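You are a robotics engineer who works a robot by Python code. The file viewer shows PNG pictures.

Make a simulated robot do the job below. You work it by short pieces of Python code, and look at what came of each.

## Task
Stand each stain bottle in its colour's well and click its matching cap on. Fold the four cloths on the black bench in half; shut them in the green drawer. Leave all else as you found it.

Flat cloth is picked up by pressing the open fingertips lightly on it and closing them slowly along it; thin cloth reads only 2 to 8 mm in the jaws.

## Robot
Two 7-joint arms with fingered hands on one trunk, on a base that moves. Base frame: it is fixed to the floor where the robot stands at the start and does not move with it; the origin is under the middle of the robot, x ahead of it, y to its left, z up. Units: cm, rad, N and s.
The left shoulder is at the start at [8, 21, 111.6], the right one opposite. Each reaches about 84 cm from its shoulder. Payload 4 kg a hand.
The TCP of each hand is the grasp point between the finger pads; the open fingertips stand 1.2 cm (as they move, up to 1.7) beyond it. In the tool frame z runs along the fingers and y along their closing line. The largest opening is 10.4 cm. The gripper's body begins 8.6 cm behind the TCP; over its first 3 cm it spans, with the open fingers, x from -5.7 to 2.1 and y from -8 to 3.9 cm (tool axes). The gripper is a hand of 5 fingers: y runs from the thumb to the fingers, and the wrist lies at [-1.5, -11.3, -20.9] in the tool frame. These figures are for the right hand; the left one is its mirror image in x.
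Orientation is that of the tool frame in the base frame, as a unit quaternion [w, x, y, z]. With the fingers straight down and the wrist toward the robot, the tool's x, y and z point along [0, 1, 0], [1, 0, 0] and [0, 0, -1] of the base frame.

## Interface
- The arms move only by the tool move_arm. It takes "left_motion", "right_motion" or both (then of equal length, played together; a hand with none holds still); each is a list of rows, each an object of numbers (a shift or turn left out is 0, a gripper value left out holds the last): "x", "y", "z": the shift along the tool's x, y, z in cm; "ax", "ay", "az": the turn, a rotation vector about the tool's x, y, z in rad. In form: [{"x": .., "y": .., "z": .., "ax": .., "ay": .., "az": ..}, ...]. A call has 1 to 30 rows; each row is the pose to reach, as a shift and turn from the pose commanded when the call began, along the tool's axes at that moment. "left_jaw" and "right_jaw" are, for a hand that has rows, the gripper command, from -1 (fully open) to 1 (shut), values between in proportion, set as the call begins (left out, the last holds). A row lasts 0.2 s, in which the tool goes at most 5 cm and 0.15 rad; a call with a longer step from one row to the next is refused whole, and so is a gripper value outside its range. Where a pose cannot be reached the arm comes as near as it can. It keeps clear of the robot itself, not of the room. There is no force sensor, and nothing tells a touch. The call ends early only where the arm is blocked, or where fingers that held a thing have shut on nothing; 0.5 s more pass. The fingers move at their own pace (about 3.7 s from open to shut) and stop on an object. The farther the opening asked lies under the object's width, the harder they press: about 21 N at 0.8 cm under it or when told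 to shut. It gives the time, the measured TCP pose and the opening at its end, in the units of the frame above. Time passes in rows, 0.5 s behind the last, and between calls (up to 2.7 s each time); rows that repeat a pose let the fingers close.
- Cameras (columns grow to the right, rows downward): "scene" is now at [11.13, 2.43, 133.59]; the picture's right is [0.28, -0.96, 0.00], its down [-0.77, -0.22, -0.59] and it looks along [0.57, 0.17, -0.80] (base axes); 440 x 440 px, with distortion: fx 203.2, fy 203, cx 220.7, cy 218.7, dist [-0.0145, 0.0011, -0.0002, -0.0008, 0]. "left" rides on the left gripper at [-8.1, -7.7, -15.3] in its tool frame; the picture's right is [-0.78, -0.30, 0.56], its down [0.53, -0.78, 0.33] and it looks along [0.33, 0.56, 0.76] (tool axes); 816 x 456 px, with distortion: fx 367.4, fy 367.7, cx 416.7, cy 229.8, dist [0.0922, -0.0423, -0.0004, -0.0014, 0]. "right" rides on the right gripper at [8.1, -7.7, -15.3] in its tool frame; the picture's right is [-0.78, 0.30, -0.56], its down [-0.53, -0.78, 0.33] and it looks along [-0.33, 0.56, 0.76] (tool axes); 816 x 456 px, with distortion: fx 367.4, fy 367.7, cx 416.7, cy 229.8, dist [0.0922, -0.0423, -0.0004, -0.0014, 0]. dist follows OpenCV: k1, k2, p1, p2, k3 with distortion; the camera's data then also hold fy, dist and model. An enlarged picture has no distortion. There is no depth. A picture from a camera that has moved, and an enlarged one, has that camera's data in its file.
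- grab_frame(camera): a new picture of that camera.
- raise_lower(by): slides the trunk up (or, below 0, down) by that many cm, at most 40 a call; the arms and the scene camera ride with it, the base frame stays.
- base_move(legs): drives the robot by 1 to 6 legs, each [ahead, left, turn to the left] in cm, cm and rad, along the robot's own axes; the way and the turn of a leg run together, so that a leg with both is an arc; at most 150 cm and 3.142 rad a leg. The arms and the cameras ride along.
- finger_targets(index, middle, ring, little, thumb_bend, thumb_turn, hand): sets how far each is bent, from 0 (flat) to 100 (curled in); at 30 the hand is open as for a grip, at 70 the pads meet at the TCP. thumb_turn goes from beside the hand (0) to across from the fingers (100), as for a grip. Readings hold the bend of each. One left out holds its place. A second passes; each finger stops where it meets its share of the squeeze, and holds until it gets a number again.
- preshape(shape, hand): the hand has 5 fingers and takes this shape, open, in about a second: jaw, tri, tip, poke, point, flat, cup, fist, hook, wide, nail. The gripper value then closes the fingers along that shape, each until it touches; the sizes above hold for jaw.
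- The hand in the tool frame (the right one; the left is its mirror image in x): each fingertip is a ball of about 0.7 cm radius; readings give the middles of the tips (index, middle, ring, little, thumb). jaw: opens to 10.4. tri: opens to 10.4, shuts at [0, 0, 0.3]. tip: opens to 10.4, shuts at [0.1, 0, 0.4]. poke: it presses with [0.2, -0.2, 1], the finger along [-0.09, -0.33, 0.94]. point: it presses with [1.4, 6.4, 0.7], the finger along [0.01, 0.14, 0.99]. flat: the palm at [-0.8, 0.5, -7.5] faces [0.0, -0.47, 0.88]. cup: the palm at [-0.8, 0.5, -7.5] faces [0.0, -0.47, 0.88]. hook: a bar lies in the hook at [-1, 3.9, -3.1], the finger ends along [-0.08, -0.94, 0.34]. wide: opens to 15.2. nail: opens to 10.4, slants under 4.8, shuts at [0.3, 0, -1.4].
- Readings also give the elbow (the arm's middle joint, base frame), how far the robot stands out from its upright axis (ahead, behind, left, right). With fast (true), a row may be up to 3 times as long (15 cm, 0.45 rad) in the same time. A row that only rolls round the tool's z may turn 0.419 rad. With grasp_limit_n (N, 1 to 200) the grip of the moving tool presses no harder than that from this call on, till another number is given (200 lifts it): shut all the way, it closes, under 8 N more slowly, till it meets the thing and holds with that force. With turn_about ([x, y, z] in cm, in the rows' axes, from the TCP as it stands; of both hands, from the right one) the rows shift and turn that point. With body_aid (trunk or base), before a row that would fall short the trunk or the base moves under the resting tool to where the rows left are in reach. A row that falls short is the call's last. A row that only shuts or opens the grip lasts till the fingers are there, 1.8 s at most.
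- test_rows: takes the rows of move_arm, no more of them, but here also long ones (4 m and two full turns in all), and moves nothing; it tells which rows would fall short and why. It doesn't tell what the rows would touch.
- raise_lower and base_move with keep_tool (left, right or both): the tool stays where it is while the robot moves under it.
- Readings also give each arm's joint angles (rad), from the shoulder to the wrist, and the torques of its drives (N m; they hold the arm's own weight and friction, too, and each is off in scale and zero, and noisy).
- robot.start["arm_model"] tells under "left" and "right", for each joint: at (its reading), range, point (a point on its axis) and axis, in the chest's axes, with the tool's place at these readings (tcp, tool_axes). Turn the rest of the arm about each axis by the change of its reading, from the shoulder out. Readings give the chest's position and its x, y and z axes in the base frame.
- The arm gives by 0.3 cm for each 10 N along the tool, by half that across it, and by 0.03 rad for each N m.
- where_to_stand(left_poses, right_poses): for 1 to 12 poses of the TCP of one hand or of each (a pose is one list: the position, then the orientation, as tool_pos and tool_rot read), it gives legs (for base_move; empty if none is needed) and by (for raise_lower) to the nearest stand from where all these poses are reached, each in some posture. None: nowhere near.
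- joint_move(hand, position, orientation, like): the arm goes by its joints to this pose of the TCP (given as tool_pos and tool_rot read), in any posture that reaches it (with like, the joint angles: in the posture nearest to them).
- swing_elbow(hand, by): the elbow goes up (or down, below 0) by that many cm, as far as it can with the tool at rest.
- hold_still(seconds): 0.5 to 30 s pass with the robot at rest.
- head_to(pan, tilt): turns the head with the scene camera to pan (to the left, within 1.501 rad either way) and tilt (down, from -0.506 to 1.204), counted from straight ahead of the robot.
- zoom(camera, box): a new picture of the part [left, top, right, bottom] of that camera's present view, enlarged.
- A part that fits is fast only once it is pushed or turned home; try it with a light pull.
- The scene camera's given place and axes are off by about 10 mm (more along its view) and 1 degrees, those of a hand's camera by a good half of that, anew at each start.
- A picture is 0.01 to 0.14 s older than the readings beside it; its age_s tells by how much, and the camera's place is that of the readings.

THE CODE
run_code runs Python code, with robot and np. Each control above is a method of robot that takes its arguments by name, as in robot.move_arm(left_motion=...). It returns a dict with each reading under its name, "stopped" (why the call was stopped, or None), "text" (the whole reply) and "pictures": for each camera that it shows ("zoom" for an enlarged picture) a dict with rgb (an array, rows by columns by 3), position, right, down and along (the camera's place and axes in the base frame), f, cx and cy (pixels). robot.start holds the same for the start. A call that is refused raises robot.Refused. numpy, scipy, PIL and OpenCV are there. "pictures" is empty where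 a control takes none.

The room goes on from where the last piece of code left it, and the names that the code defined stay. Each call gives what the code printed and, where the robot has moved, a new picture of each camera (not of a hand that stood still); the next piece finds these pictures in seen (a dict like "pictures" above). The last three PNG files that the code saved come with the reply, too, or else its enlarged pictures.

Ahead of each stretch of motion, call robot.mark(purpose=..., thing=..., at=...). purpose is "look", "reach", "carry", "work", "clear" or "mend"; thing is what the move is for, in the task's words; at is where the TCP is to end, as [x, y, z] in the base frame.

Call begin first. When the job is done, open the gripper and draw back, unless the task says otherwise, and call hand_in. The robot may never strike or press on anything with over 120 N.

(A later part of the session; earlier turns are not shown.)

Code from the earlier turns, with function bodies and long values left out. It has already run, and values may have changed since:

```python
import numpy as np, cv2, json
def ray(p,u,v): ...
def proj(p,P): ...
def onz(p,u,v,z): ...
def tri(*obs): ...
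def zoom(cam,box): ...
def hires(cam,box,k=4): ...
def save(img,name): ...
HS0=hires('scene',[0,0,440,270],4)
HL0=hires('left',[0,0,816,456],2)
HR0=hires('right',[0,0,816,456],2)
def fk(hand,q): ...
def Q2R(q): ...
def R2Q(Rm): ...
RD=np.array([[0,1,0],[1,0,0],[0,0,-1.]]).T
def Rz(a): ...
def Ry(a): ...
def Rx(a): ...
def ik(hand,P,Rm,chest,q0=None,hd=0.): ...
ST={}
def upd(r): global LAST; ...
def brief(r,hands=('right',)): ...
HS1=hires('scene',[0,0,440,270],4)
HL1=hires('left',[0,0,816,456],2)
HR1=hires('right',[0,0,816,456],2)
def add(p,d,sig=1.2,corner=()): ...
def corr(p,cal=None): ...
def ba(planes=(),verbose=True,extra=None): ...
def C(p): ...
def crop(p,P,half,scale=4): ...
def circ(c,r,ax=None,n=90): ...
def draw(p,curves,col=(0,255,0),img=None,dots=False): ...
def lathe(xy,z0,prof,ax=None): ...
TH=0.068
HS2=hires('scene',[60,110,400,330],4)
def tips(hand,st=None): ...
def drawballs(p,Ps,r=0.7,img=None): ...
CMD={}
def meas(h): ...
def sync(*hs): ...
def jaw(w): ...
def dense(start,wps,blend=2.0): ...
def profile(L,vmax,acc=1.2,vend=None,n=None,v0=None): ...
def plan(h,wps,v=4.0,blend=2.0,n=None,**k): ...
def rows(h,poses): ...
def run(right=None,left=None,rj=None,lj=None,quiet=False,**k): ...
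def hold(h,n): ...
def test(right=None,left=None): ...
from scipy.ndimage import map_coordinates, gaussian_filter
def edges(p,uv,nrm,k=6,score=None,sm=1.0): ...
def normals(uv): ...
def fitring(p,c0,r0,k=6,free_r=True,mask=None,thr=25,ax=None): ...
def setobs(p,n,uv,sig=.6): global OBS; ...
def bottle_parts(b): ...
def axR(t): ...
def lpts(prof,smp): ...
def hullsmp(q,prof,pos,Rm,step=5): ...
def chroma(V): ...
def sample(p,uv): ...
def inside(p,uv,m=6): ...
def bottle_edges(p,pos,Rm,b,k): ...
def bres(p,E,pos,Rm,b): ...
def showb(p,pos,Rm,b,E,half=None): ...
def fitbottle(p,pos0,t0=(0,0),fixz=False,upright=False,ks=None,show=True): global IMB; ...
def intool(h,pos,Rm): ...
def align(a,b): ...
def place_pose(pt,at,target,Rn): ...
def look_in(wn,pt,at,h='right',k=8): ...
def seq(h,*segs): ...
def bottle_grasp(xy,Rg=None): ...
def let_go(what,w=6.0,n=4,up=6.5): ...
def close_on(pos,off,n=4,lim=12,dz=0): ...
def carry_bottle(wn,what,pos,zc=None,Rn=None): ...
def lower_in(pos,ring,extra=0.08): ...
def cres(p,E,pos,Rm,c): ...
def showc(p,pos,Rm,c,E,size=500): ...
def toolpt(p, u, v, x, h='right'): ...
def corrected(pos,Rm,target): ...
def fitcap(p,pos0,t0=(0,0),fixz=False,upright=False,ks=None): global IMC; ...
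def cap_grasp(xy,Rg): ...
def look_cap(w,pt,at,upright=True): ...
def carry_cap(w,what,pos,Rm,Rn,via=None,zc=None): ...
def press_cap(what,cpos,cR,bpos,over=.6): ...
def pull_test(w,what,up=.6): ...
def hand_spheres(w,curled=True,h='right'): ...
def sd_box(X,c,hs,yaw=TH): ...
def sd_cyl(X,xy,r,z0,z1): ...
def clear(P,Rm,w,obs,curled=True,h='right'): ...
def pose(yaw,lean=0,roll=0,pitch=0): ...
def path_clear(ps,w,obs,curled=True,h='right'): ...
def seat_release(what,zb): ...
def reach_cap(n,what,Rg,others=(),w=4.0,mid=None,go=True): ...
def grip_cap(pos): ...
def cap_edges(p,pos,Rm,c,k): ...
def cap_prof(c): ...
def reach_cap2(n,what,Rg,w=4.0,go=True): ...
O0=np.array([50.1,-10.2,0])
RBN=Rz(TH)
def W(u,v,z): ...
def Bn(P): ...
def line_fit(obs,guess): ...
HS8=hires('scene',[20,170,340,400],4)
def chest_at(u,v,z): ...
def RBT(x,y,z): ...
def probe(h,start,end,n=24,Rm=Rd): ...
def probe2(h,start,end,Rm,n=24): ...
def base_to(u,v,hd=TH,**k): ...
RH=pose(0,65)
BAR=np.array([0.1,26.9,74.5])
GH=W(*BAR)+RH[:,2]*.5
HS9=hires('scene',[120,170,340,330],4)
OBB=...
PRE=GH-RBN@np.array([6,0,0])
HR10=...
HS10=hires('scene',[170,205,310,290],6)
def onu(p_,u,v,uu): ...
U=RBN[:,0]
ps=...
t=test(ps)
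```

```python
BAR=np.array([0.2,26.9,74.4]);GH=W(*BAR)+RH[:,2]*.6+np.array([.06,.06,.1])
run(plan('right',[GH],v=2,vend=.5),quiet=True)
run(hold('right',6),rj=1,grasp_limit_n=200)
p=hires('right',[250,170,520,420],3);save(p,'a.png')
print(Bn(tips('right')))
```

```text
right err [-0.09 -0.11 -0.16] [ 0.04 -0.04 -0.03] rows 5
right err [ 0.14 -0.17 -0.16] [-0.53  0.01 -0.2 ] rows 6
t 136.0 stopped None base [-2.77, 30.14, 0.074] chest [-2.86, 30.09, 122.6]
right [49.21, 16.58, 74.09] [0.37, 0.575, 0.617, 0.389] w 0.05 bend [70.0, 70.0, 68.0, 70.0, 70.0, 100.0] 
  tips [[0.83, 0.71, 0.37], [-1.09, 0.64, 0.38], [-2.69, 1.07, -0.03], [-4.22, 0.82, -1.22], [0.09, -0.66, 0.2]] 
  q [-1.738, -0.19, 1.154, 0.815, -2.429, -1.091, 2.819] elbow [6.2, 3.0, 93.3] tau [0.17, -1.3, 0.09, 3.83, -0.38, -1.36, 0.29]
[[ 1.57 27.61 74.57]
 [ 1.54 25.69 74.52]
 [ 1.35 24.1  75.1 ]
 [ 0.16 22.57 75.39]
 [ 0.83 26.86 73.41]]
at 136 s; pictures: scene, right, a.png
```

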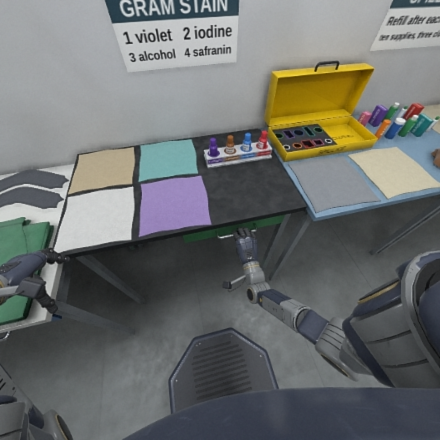

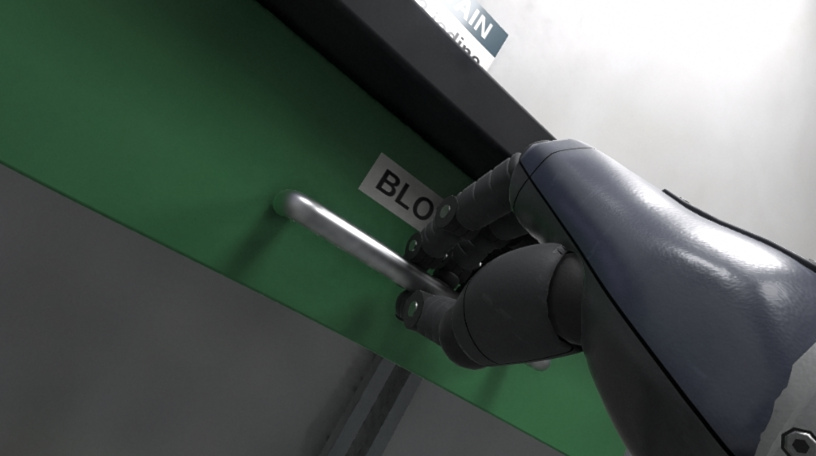

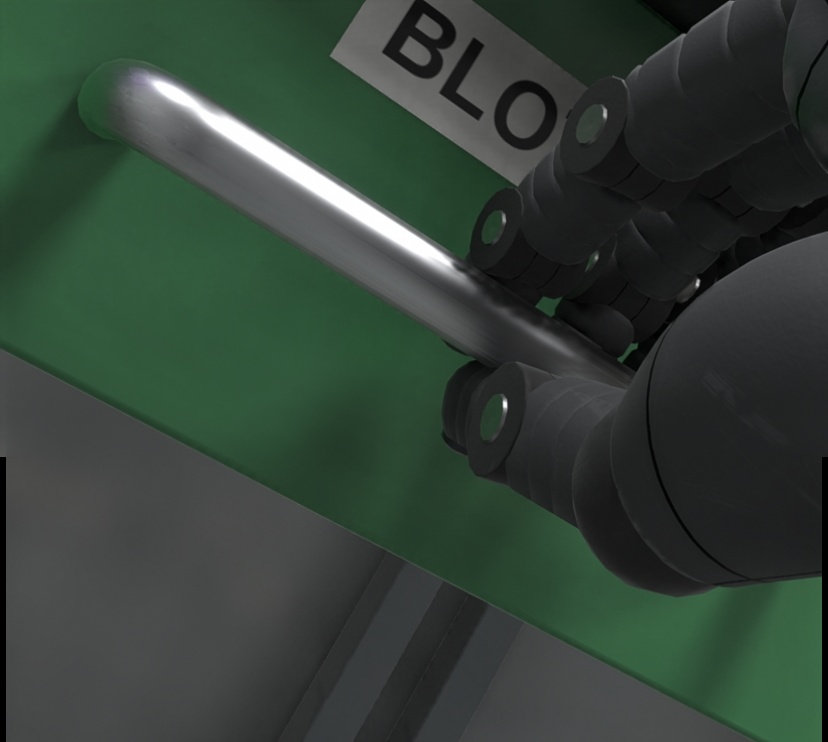

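```python
p0,R0=CMD['right']
ps=plan('right',[p0-U*22],v=2.2,v0=.3,acc=.5,vend=.5);t=test(ps)
assert 'every row is in reach' in t['text']
robot.mark(purpose='work',thing='pull the green drawer open',at=ps[-1][0].tolist())
run(ps)
HS11=hires('scene',[150,190,330,340],5);save(HS11,'a.png')
```

```text
every row is in reach
right fingertips at the last pose, as now bent (base frame): [[27.7, 16.1, 74.7], [27.7, 14.2, 74.6], [27.7, 12.6, 75.2], [26.6, 11.0, 75.4], [26.9, 15.3, 73.5]]
right err [-0.02 -0.12 -0.18] [-0.51  0.12 -0.09] rows 14
t 139.3 stopped None base [-2.78, 30.14, 0.074] chest [-2.95, 30.05, 122.6]
right [27.11, 15.13, 74.07] [0.369, 0.575, 0.618, 0.389] w 0.0 bend [70.0, 70.0, 68.0, 70.0, 70.0, 100.0] 
  tips [[0.42, 0.73, 0.36], [-1.09, 0.64, 0.38], [-2.69, 1.07, -0.03], [-4.3, 0.75, -1.15], [-0.01, -0.7, 0.25]] 
  q [-1.185, -0.489, -0.145, 1.04, -1.93, -1.674, 2.576] elbow [1.8, -5.5, 97.11] tau [0.03, -2.71, -0.01, 3.65, -0.98, -1.77, 0.28]
at 139 s; pictures: scene, right, a.png
```

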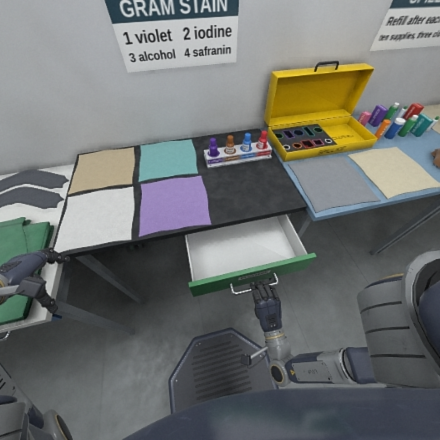

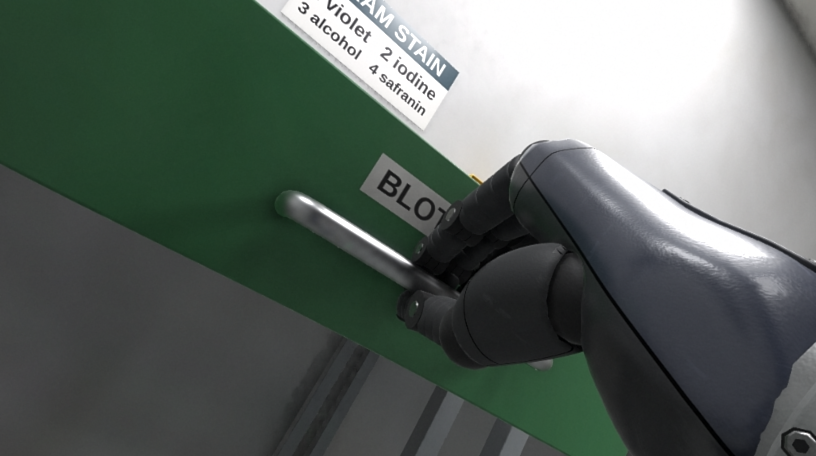

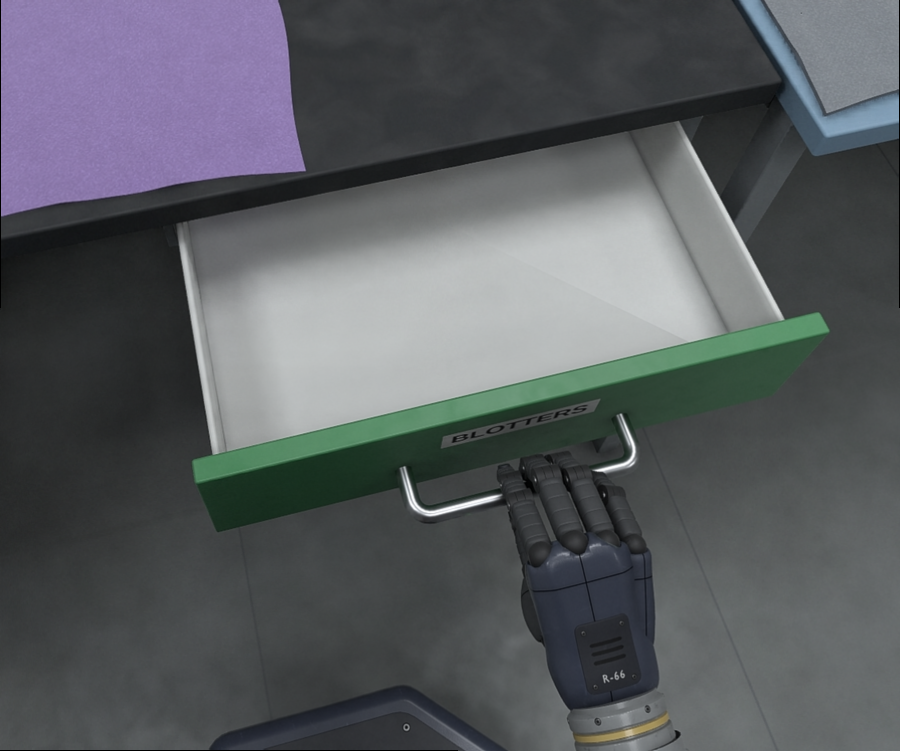

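```python
p0,R0=CMD['right']
ps=plan('right',[p0-U*8],v=1.2,v0=.5,acc=.5,vend=.6);t=test(ps)
assert 'every row is in reach' in t['text']
robot.mark(purpose='work',thing='pull the green drawer open',at=ps[-1][0].tolist())
run(ps,rj=1,grasp_limit_n=10)
HS12=hires('scene',[150,190,345,340],5);save(HS12,'a.png');print(Bn(ST['right_tool_pos']))
```

```text
every row is in reach
right fingertips at the last pose, as now bent (base frame): [[19.7, 15.1, 74.7], [19.8, 13.6, 74.6], [19.7, 12.0, 75.2], [18.6, 10.4, 75.4], [19.0, 14.7, 73.5]]
right err [ 0.02 -0.16 -0.09] [-0.24 -0.05 -0.2 ] rows 8
t 141.2 stopped None base [-2.78, 30.14, 0.074] chest [-2.97, 30.03, 122.6]
right [19.16, 14.55, 74.16] [0.369, 0.576, 0.616, 0.391] w 0.0 bend [70.0, 70.0, 68.0, 70.0, 70.0, 100.0] 
  tips [[0.59, 0.72, 0.37], [-1.1, 0.68, 0.4], [-2.69, 1.07, -0.03], [-4.3, 0.75, -1.15], [0.02, -0.78, 0.35]] 
  q [-1.049, -0.506, -0.461, 0.979, -1.883, -1.885, 2.569] elbow [0.2, -5.2, 97.3] tau [-0.12, -2.71, -1.16, 3.31, -1.63, -1.6, 0.24]
[-29.19  26.8   74.16]
at 141 s; pictures: scene, right, a.png
```

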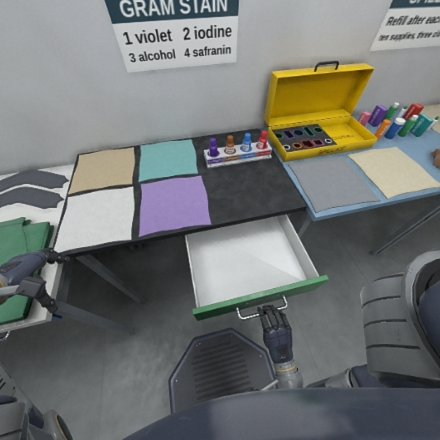

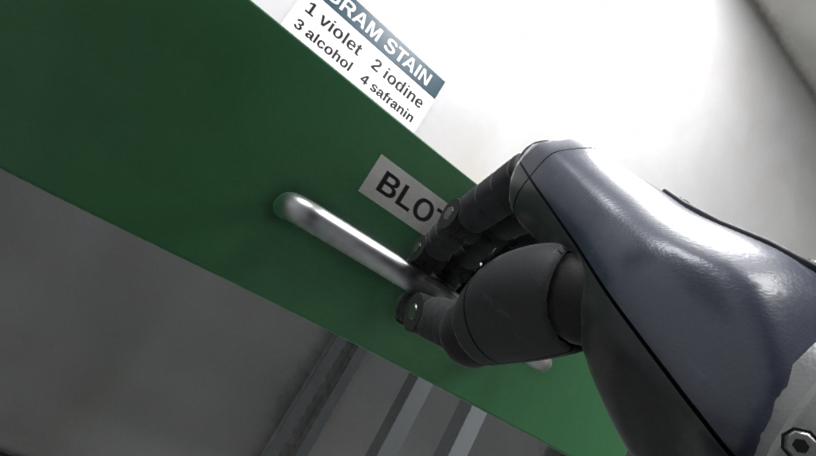

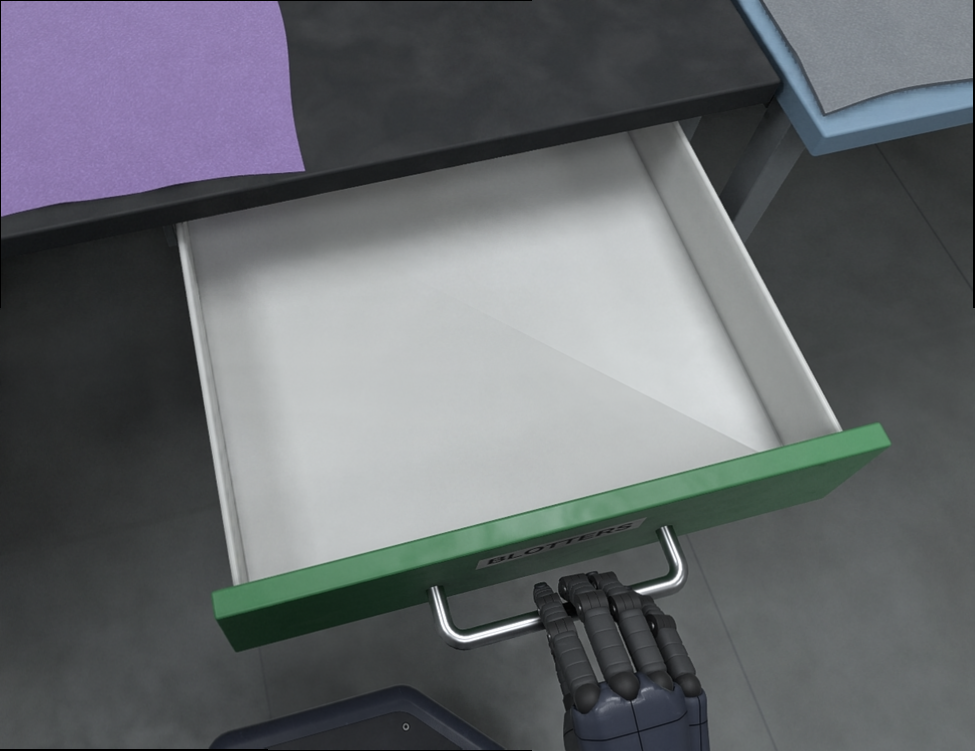

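```python
def onv(p_,u,v,vv):
    a,d=ray(C(p_),u,v);a=Bn(a);d=d@RBN;return a+d*(vv-a[1])/d[1]
def onzb(p_,u,v,z): return Bn(onz(C(p_),u,v,z))
print('panel top',[onu(HS12,u,v,-26.15) for u,v in((218,617),(890,443))],'bottom',[onu(HS12,u,v,-26.15) for u,v in((238,650),(822,497))])
print('panel inner top',[onzb(HS12,u,v,81.6) for u,v in((213,593),(880,423))])
for z in(78,79,80,81):print(z,'walls top inner',[onzb(HS12,u,v,z) for u,v in((187,224),(246,582),(674,124),(836,432))])
for z in(70.5,71,71.5,72):print(z,'floor edges',[onzb(HS12,u,v,z) for u,v in((199,300),(246,560),(630,133),(783,443))],'diag',[onzb(HS12,u,v,z) for u,v in((760,452),(430,288))])
g=cv2.cvtColor(HS12['rgb'],cv2.COLOR_RGB2GRAY).astype(float);g=gaussian_filter(g,1.2);g=np.clip((g-gaussian_filter(g,12))*18+128,0,255).astype(np.uint8);save(cv2.resize(g,None,fx=1.4,fy=1.4),'a.png')
```

```text
panel top [array([-26.15,  47.69,  79.95]), array([-26.15,   3.97,  80.86])] bottom [array([-26.15,  47.63,  68.11]), array([-26.15,   3.72,  68.72])]
panel inner top [array([-25.14,  47.64,  81.6 ]), array([-24.98,   4.34,  81.6 ])]
78 walls top inner [array([ 2.39, 45.83, 78.  ]), array([-24.18,  45.84,  78.  ]), array([ 2.57,  5.41, 78.  ]), array([-24.04,   5.39,  78.  ])]
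79 walls top inner [array([ 1.77, 45.78, 79.  ]), array([-24.4 ,  45.79,  79.  ]), array([ 1.94,  5.96, 79.  ]), array([-24.27,   5.95,  79.  ])]
80 walls top inner [array([ 1.14, 45.73, 80.  ]), array([-24.63,  45.74,  80.  ]), array([ 1.32,  6.52, 80.  ]), array([-24.5,   6.5,  80. ])]
81 walls top inner [array([ 0.52, 45.68, 81.  ]), array([-24.85,  45.69,  81.  ]), array([ 0.69,  7.07, 81.  ]), array([-24.72,   7.06,  81.  ])]
70.5 floor edges [array([-0.32, 46.25, 70.5 ]), array([-21.06,  45.97,  70.5 ]), array([ 7.24,  5.57, 70.5 ]), array([-22.18,   5.5 ,  70.5 ])] diag [array([-22.4 ,   7.48,  70.5 ]), array([-3.65, 27.62, 70.5 ])]
71 floor edges [array([-0.58, 46.23, 71.  ]), array([-21.18,  45.95,  71.  ]), array([ 6.93,  5.82, 71.  ]), array([-22.29,   5.75,  71.  ])] diag [array([-22.51,   7.72,  71.  ]), array([-3.89, 27.72, 71.  ])]
71.5 floor edges [array([-0.85, 46.2 , 71.5 ]), array([-21.3 ,  45.92,  71.5 ]), array([ 6.62,  6.06, 71.5 ]), array([-22.41,   6.  ,  71.5 ])] diag [array([-22.63,   7.95,  71.5 ]), array([-4.13, 27.82, 71.5 ])]
72 floor edges [array([-1.11, 46.18, 72.  ]), array([-21.43,  45.9 ,  72.  ]), array([ 6.31,  6.31, 72.  ]), array([-22.52,   6.25,  72.  ])] diag [array([-22.74,   8.19,  72.  ]), array([-4.37, 27.92, 72.  ])]
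at 141 s; pictures: a.png
```

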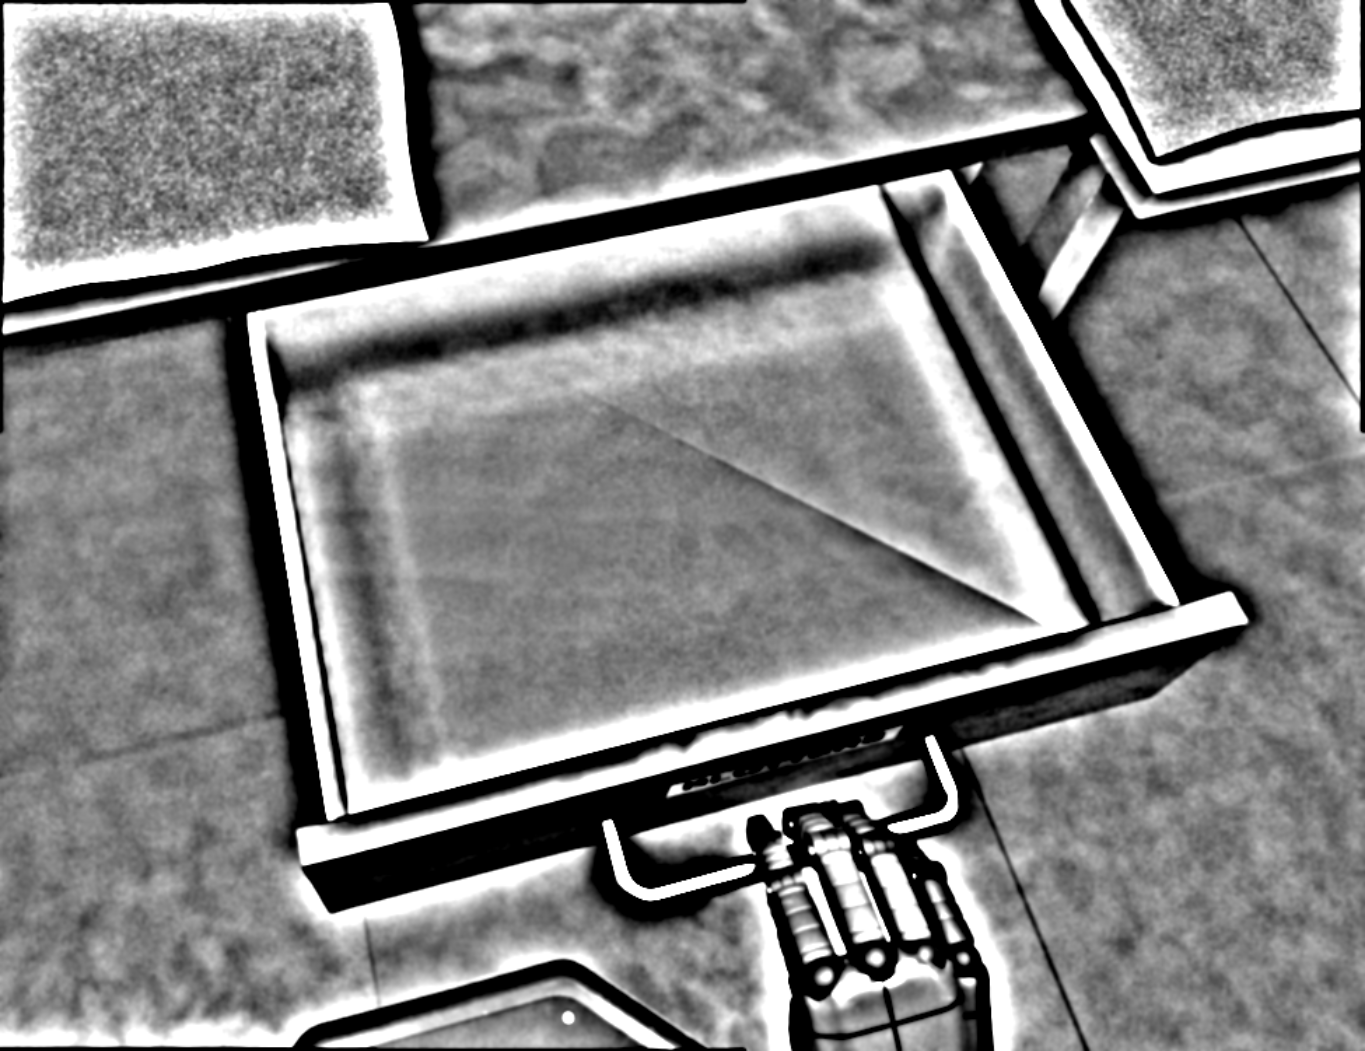

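```python
p0,R0=CMD['right'];bar=p0-R0[:,2]*.6;R1=pose(0,55)
ps=plan('right',[(bar-U*3.5+R1[:,2]*.6,R1)],v=1.1,v0=.7,acc=.5,vend=.7);t=test(ps)
assert 'every row is in reach' in t['text']
robot.mark(purpose='work',thing='pull the green drawer open',at=ps[-1][0].tolist())
run(ps)
HS13=hires('scene',[150,190,345,340],5);save(HS13,'a.png');print(Bn(ST['right_tool_pos']),Bn(tips('right')))
```

```text
every row is in reach
right fingertips at the last pose, as now bent (base frame): [[16.2, 15.1, 74.5], [16.3, 13.4, 74.5], [16.3, 11.8, 75.0], [15.3, 10.1, 75.5], [15.3, 14.4, 73.3]]
right err [ 0.02 -0.12 -0.07] [-0.31 -0.21 -0.31] rows 6
t 142.7 stopped None base [-2.78, 30.14, 0.074] chest [-3.0, 30.04, 122.59]
right [15.62, 14.35, 74.09] [0.319, 0.606, 0.647, 0.336] w 0.14 bend [70.0, 70.0, 68.0, 71.0, 69.0, 100.0] 
  tips [[0.53, 0.62, 0.42], [-1.1, 0.68, 0.4], [-2.82, 0.93, -0.09], [-4.25, 0.8, -1.39], [0.02, -0.78, 0.35]] 
  q [-1.018, -0.62, -0.543, 1.152, -1.843, -1.801, 2.489] elbow [-1.3, -7.5, 99.2] tau [-0.13, -4.37, -1.81, 3.75, -1.67, -1.12, 0.27]
[-32.73  26.84  74.09] [[-32.03  27.36  74.36]
 [-32.02  25.73  74.43]
 [-32.29  24.02  74.92]
 [-33.44  22.6   75.56]
 [-32.89  26.85  73.25]]
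at 143 s; pictures: scene, right, a.png
```

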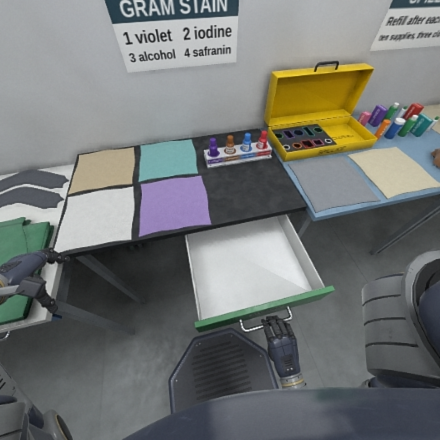

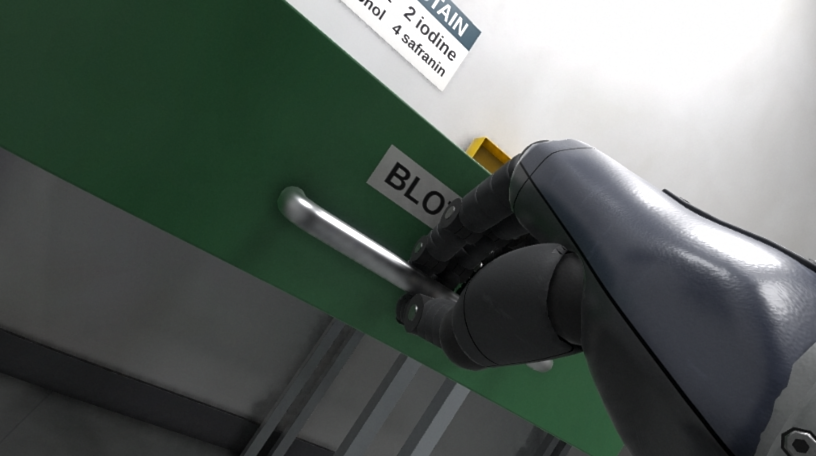

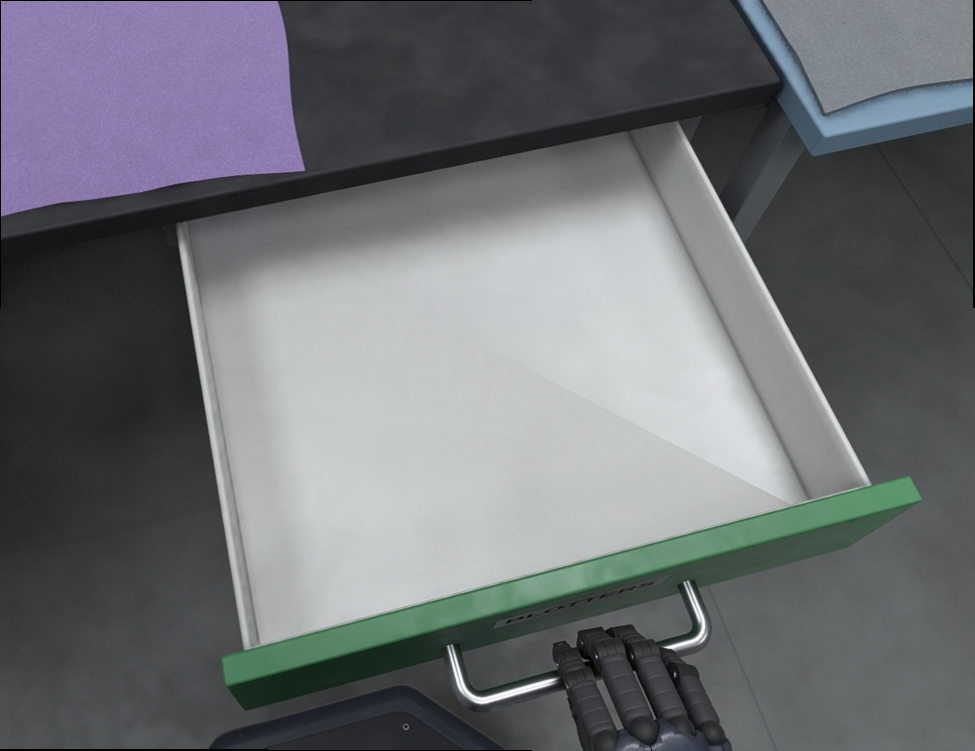

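```python
def topview(p,ur,vr,z,s=12):
    us=np.arange(ur[1],ur[0],-1/s);vs=np.arange(vr[1],vr[0],-1/s)
    UU,VV=np.meshgrid(us,vs,indexing='ij');P=O0+np.stack([UU.ravel(),VV.ravel(),np.full(UU.size,z)],1)@RBN.T
    uv=proj(C(p),P).astype(np.float32)
    return cv2.remap(p['rgb'],uv[:,0].reshape(UU.shape),uv[:,1].reshape(UU.shape),cv2.INTER_CUBIC),us,vs
def gridded(img,us,vs,step=5):
    img=img.copy()
    for u in range(int(np.ceil(us[-1]/step))*step,int(us[0])+1,step):
        i=int(np.argmin(abs(us-u)));cv2.line(img,(0,i),(12,i),(255,255,0),1);cv2.putText(img,str(u),(14,i+4),0,.45,(255,255,0),1)
        for v in range(int(np.ceil(vs[-1]/step))*step,int(vs[0])+1,step):
            j=int(np.argmin(abs(vs-v)));cv2.drawMarker(img,(j,i),(255,60,0),0,5)
    for v in range(int(np.ceil(vs[-1]/step))*step,int(vs[0])+1,step):
        j=int(np.argmin(abs(vs-v)));cv2.putText(img,str(v),(j-8,14),0,.45,(255,255,0),1)
    return img
HS14=hires('scene',[40,125,230,265],6)
img,us,vs=topview(HS14,(-3,56),(30,93),85.3,14);save(gridded(img,us,vs),'a.png')
def cloth_lines(img,us,vs,cu,cv_):
    g=gaussian_filter(img.max(-1).astype(float),1);i0=np.argmin(abs(us-cu));j0=np.argmin(abs(vs-cv_));th=(g[i0,j0]+55)/2;out={}
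    def span(line,k,ax):
        a=k
        while a>0 and line[a]>th:a-=1
        b=k
        while b<len(line)-1 and line[b]>th:b+=1
        return ax[b],ax[a]
    vr=span(g[i0],j0,vs);out['v']=np.array(vr);m=np.mean(vr)
    for d in(-10,-5,0,5,10):
        s_=span(g[:,np.argmin(abs(vs-m-d))],i0,us);out[d]=np.array([*s_,np.mean(s_)])
    return out
CL={}
for n,c in dict(purple=(13,48.6),white=(13,76.5),teal=(40,48.7),tan=(40,76.4)).items():
    CL[n]=cloth_lines(img,us,vs,*c);print(n,CL[n])
img8=topview(HS8,(-3,56),(30,93),85.3,14)[0]
for n,c in dict(purple=(13,48.6),white=(13,76.5),teal=(40,48.7),tan=(40,76.4)).items(): print(n,cloth_lines(img8,us,vs,*c))
```

```text
purple {'v': array([35.5 , 61.07]), -10: array([ 0.5 , 25.57, 13.04]), -5: array([ 1.14, 26.14, 13.64]), 0: array([ 1.14, 26.64, 13.89]), 5: array([ 1.57, 26.36, 13.96]), 10: array([ 1.36, 26.21, 13.79])}
white {'v': array([63.21, 88.64]), -10: array([ 0.64, 25.64, 13.14]), -5: array([ 1.14, 26.  , 13.57]), 0: array([ 1.07, 26.57, 13.82]), 5: array([ 1.29, 26.21, 13.75]), 10: array([ 1.  , 25.86, 13.43])}
teal {'v': array([35.64, 61.14]), -10: array([27.43, 52.5 , 39.96]), -5: array([28.07, 53.  , 40.54]), 0: array([28.14, 53.57, 40.86]), 5: array([28.43, 53.36, 40.89]), 10: array([28.36, 53.21, 40.79])}
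tan {'v': array([63.29, 88.71]), -10: array([27.64, 52.71, 40.18]), -5: array([28.21, 52.93, 40.57]), 0: array([28.07, 53.57, 40.82]), 5: array([28.29, 53.07, 40.68]), 10: array([27.93, 52.79, 40.36])}
purple {'v': array([35.5 , 61.07]), -10: array([ 0.5 , 25.57, 13.04]), -5: array([ 1.14, 26.07, 13.61]), 0: array([ 1.14, 26.71, 13.93]), 5: array([ 1.5 , 26.43, 13.96]), 10: array([ 1.36, 26.21, 13.79])}
white {'v': array([63.29, 88.71]), -10: array([ 0.71, 25.71, 13.21]), -5: array([ 1.14, 26.  , 13.57]), 0: array([ 1.07, 26.57, 13.82]), 5: array([ 1.29, 26.21, 13.75]), 10: array([ 1.  , 25.86, 13.43])}
teal {'v': array([35.64, 61.14]), -10: array([27.5 , 52.57, 40.04]), -5: array([28.21, 53.  , 40.61]), 0: array([28.21, 53.64, 40.93]), 5: array([28.5 , 53.36, 40.93]), 10: array([28.43, 53.29, 40.86])}
tan {'v': array([63.36, 88.79]), -10: array([27.71, 52.71, 40.21]), -5: array([28.21, 53.  , 40.61]), 0: array([28.07, 53.57, 40.82]), 5: array([28.29, 53.14, 40.71]), 10: array([28.  , 52.86, 40.43])}
at 143 s; pictures: a.png
```

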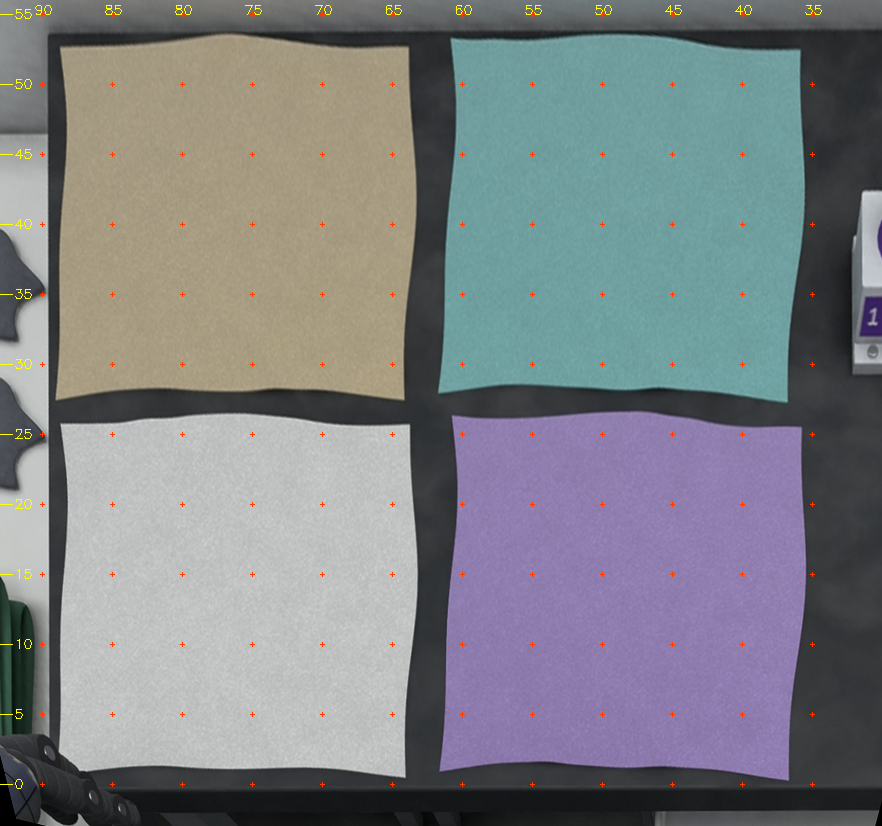

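```python
def cpose(h,lean=1,toe=6,roll=6,yaw=0):
    s=1 if h=='right' else -1
    return Rz(TH+np.radians(yaw))@Ry(-np.radians(lean))@Rx(np.radians(roll)*s)@Rz(np.radians(toe)*s)@RD
for h in('right','left'):
    Rm=cpose(h);S_=hand_spheres(4.5,False,h);print(h,'camera',(Rm@S_[-4,:3])@RBN,'wrist',(Rm@S_[-5,:3])@RBN)
ZC=86.12
PIN=dict(purple=dict(right=(13.08,38.7),left=(13.78,58.3)),white=dict(right=(13.2,66.4),left=(13.45,86.0)),teal=dict(right=(40.05,38.8),left=(40.8,58.4)),tan=dict(right=(40.2,66.5),left=(40.42,86.1)))
def both(wr,wl,**k):
    a=plan('right',wr,**k);b=plan('left',wl,**k);n=max(len(a),len(b))
    return plan('right',wr,n=n,**k),plan('left',wl,n=n,**k)
RR,RL=cpose('right',yaw=1.5),cpose('left',yaw=1.5)
p0,R0=CMD['right'];back=p0-R0[:,2]*4
wr=[(back+[0,0,.5],R0),(W(-30,31,91),pose(0,25)),(W(*PIN['purple']['right'],91),RR),(W(*PIN['purple']['right'],87.6),RR)]
wl=[(W(*PIN['purple']['left'],93),RL),(W(*PIN['purple']['left'],87.6),RL)]
def trial(cv=26.5,lean=0):
    a=wr+[(W(*PIN['purple']['right'],100),RR)];b=[CMD['left']]*2+wl+[(W(*PIN['purple']['left'],100),RL)]
    for u,z in((-18,98),(-21,84),(-15,77),(-8,73),(-16,73)):
        a.append((W(u,cv-9.8,z),cpose('right',lean)));b.append((W(u,cv+9.8,z),cpose('left',lean)))
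    return test(a,b)
t=trial()
```

```text
right camera [-9.65  5.91 16.95] wrist [-11.44  -4.84  20.31]
left camera [-9.65 -5.91 16.95] wrist [-11.44   4.84  20.31]
every row is in reach
left fingertips at the last pose, as now bent (base frame): [[37.4, 23.9, 72.9], [37.6, 25.6, 72.6], [37.7, 27.3, 72.8], [37.5, 29.0, 74.6], [25.7, 25.0, 72.8]]
right fingertips at the last pose, as now bent (base frame): [[33.4, 6.0, 72.6], [33.8, 4.4, 72.4], [34.4, 2.8, 72.7], [34.5, 1.1, 73.8], [32.1, 5.2, 72.6]]
at 143 s; pictures: scene
```

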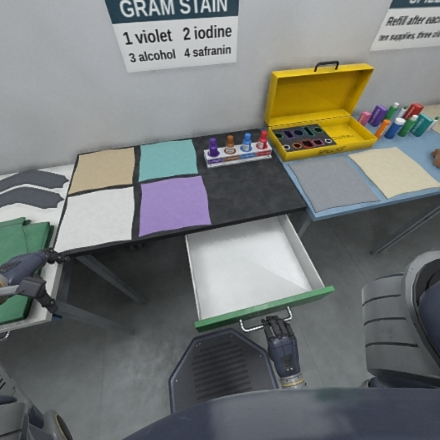

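```python
DOUT=33.4
def drawer_obs():
    f=3.6-DOUT
    return dict(bench=OBB['bench'],panel=lambda X:sd_box(X,W(f+1.2,26,75.8),np.array([1.2,21.8,5.9])),
      wallR=lambda X:sd_box(X,W(f+21,5.7,75),np.array([19,.45,4.8])),wallL=lambda X:sd_box(X,W(f+21,46.2,75),np.array([19,.45,4.8])),floor=lambda X:sd_box(X,W(f+21,26,70.7),np.array([19,20,.6])))
robot.mark(purpose='clear',thing='handle of the green drawer',at=back.tolist())
run(seq('right',5,([back+[0,0,.3]],dict(v=1.5,vend=1))),rj=jaw(4.5),quiet=True)
a,b=both(wr[1:],wl,v=4.3,blend=7,v0=1.2)
print(path_clear(a,4.5,drawer_obs(),False),path_clear(b,8,drawer_obs(),False,'left'));t=test(a,b)
assert 'every row is in reach' in t['text']
robot.mark(purpose='reach',thing='purple cloth, its middle line, with both hands',at=W(*PIN['purple']['right'],ZC).tolist())
run(a,b,rj=jaw(4.5),lj=jaw(4.5))
print(Bn(tips('right')),Bn(tips('left')))
```

```text
right err [-0.09 -0.06 -0.06] [-0.02 -0.2  -0.16] rows 9
{'bench': 1.3, 'panel': 1.7} {'bench': 1.3}
every row is in reach
left fingertips at the last pose, as now bent (base frame): [[65.6, 48.1, 87.6], [65.8, 49.7, 87.3], [65.9, 51.5, 87.6], [65.5, 53.2, 89.3], [53.9, 48.8, 87.3]]
right fingertips at the last pose, as now bent (base frame): [[63.3, 30.4, 87.3], [63.7, 28.8, 87.1], [64.0, 27.1, 87.3], [64.5, 25.5, 88.4], [57.6, 28.7, 87.2]]
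right err [-0.02 -0.1  -0.05] [ 0.25  0.01 -0.15] rows 18
left err [-0.06 -0.1   0.13] [-0.29 -0.2  -0.15] rows 18
t 151.0 stopped None base [-2.78, 30.14, 0.074] chest [-2.73, 30.13, 122.57]
right [60.5, 29.2, 87.55] [-0.032, 0.633, 0.772, 0.045] w 4.46 bend [53.0, 53.0, 53.0, 53.0, 54.0, 100.0] 
  tips [[0.59, 3.01, 0.39], [-1.12, 3.0, 0.33], [-2.74, 2.99, 0.0], [-4.31, 3.23, -1.17], [-0.1, -3.03, 0.29]] 
  q [-0.541, 0.709, 0.536, 1.206, -0.19, -1.159, -0.077] elbow [20.7, 21.0, 98.7] tau [0.27, 12.54, -1.58, 5.27, 0.26, 0.8, -0.03]
left [59.83, 48.8, 87.73] [0.049, 0.711, 0.701, -0.027] w 4.46 bend [53.0, 52.0, 52.0, 52.0, 53.0, 100.0] 
  tips [[-0.53, 2.87, 0.4], [1.09, 2.92, 0.29], [2.75, 3.06, 0.06], [4.22, 3.29, -1.2], [0.02, -3.11, 0.28]] 
  q [0.48, 0.831, -0.977, 1.237, 0.513, -1.072, 0.415] elbow [20.7, 64.2, 101.5] tau [-0.01, 13.32, 3.38, 4.95, -0.18, 0.83, 0.01]
[[15.97 39.61 87.31]
 [16.18 37.92 87.19]
 [16.37 36.28 87.35]
 [16.8  34.64 88.35]
 [10.07 38.15 87.16]] [[16.54 57.4  87.48]
 [16.72 59.02 87.42]
 [17.   60.67 87.47]
 [17.32 62.25 88.58]
 [10.63 58.44 87.35]]
at 151 s; pictures: scene, right, left
```

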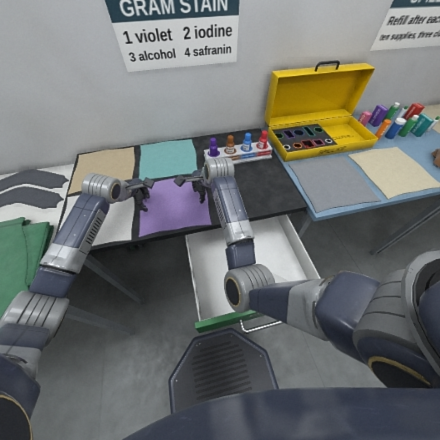

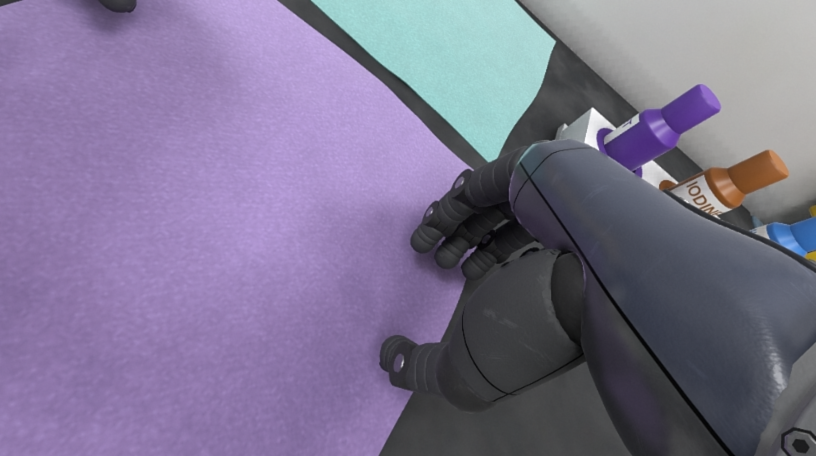

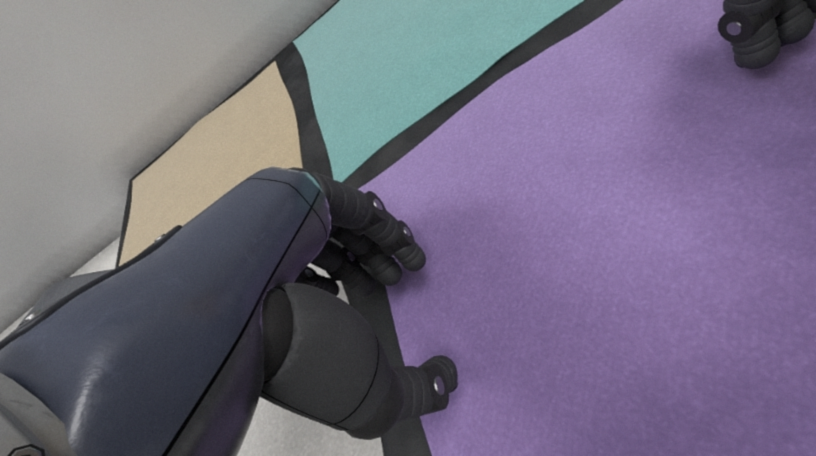

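```python
def tipz(h): 
    t=tips(h)[:,2];return (min(t[0],t[1])+t[4])/2
def touch(target=85.8):
    a=[CMD[h][0]+[0,0,target-tipz(h)] for h in('right','left')]
    return run(*both([a[0]],[a[1]],v=.6,v0=.6,vend=.25))
touch();print(tipz('right'),tipz('left'))
```

```text
right err [-0.06 -0.13  0.09] [ 0.25  0.01 -0.15] rows 3
left err [-0.07 -0.16  0.3 ] [-0.21 -0.13 -0.31] rows 3
t 152.1 stopped None base [-2.78, 30.14, 0.074] chest [-2.81, 30.12, 122.58]
right [60.46, 29.17, 86.31] [-0.032, 0.633, 0.772, 0.045] w 4.46 bend [53.0, 53.0, 53.0, 53.0, 53.0, 100.0] 
  tips [[0.59, 3.01, 0.39], [-1.12, 3.0, 0.33], [-2.74, 2.99, 0.0], [-4.31, 3.23, -1.17], [-0.1, -3.03, 0.29]] 
  q [-0.538, 0.691, 0.538, 1.183, -0.183, -1.122, -0.075] elbow [20.4, 20.8, 98.4] tau [0.55, 12.41, -1.45, 4.08, 0.06, 0.59, -0.01]
left [59.82, 48.74, 86.32] [0.048, 0.712, 0.7, -0.027] w 4.46 bend [53.0, 52.0, 52.0, 52.0, 53.0, 100.0] 
  tips [[-0.53, 2.87, 0.4], [1.09, 2.92, 0.29], [2.75, 3.06, 0.06], [4.22, 3.29, -1.2], [0.02, -3.11, 0.28]] 
  q [0.473, 0.812, -0.981, 1.21, 0.503, -1.037, 0.407] elbow [20.4, 63.9, 101.2] tau [-0.62, 12.32, 2.56, 3.78, -0.07, 0.51, -0.02]
85.93654764024399 85.97519035437814
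at 152 s; pictures: scene, right, left
```

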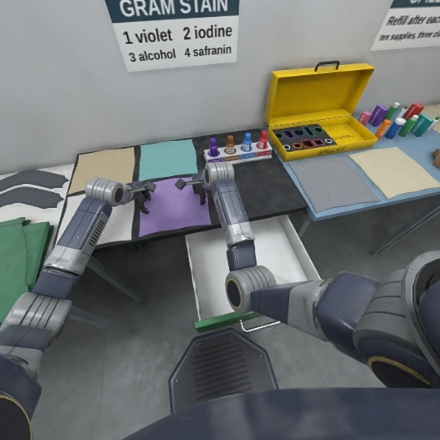

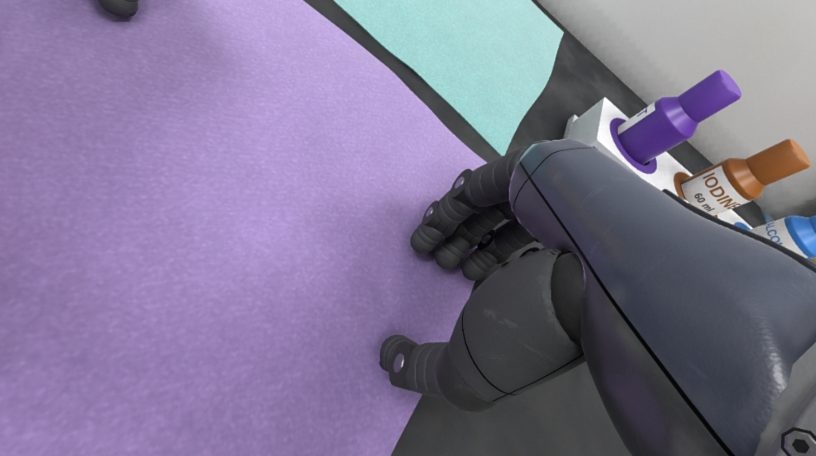

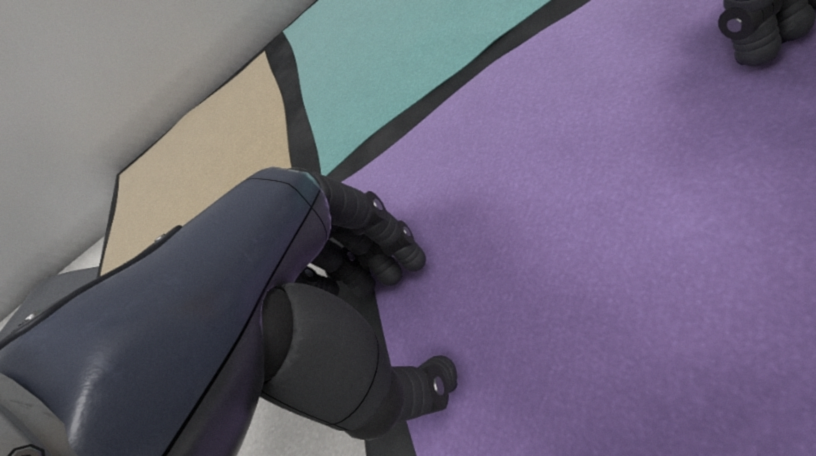

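```python
robot.mark(purpose='work',thing='pinch up the middle line of the purple cloth',at=(CMD['right'][0]).tolist())
a=[(CMD[h][0]+[0,0,-.1],CMD[h][1]) for h in('right','left')]
run([a[0]]*9,[a[1]]*9,rj=1,lj=1,grasp_limit_n=15)
def views(sbox,k=6,hb=[200,130,620,440]):
    s=hires('scene',sbox,k);r_=hires('right',hb,2);l_=hires('left',[816-hb[2],hb[1],816-hb[0],hb[3]],2)
    hh=min(r_['rgb'].shape[0],l_['rgb'].shape[0]);save(np.hstack([l_['rgb'][:hh],r_['rgb'][:hh]]),'b.png')
    sc=min(2.5,1400/s['rgb'].shape[1]);save(cv2.resize(s['rgb'],None,fx=sc,fy=sc,interpolation=cv2.INTER_CUBIC),'a.png');return s,r_,l_
V=views([115,160,235,250])
```

```text
right err [-0.03 -0.06  0.14] [ 0.25  0.01 -0.07] rows 9
left err [ 0.07 -0.25  0.46] [-0.13 -0.53 -0.29] rows 9
t 155.0 stopped stopped in row 9 (left hand): the held thing left the tool; the commanded pose is now the measured one base [-2.77, 30.14, 0.074] chest [-2.76, 30.14, 122.57]
right [60.49, 29.24, 86.26] [-0.032, 0.633, 0.773, 0.045] w 0.43 bend [70.0, 64.0, 70.0, 70.0, 72.0, 100.0] 
  tips [[0.6, 0.06, 0.39], [-1.11, 1.62, 0.28], [-2.88, 0.6, 0.03], [-4.22, 0.8, -1.22], [-0.34, 0.06, 0.08]] 
  q [-0.538, 0.693, 0.536, 1.182, -0.183, -1.124, -0.075] elbow [20.5, 20.8, 98.4] tau [0.7, 12.8, -1.28, 4.81, -0.04, 0.77, 0.0]
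left [59.96, 48.65, 86.38] [0.05, 0.712, 0.7, -0.024] w 0.0 bend [70.0, 70.0, 72.0, 72.0, 70.0, 100.0] 
  tips [[-0.69, 0.12, 0.3], [1.14, 0.47, 0.43], [2.73, 0.0, 0.16], [4.27, 0.18, -1.23], [0.05, -0.85, 0.44]] 
  q [0.473, 0.812, -0.981, 1.211, 0.497, -1.03, 0.407] elbow [20.4, 63.9, 101.1] tau [0.0, 11.42, 2.4, 3.96, -0.03, 0.39, -0.01]
t: 155.0
left_tool_pos: [59.96, 48.65, 86.38]
left_tool_rot: [0.05, 0.712, 0.7, -0.024]
left_gripper_width: 0.0
left_shape: jaw
left_bend: [70.0, 70.0, 72.0, 72.0, 70.0, 100.0]
left_fingertips: [[-0.69, 0.12, 0.3], [1.14, 0.47, 0.43], [2.73, 0.0, 0.16], [4.27, 0.18, -1.23], [0.05, -0.85, 0.44]]
left_joint angles: [0.473, 0.812, -0.981, 1.211, 0.497, -1.03, 0.407]
left_joint torques: [0.0, 11.42, 2.4, 3.96, -0.03, 0.39, -0.01]
left_elbow: [20.4, 63.9, 101.1]
right_tool_pos: [60.49, 29.24, 86.26]
right_tool_rot: [-0.032, 0.633, 0.773, 0.045]
right_gripper_width: 0.43
right_shape: jaw
right_bend:
at 155 s; pictures: scene, right, left, b.png, a.png
```

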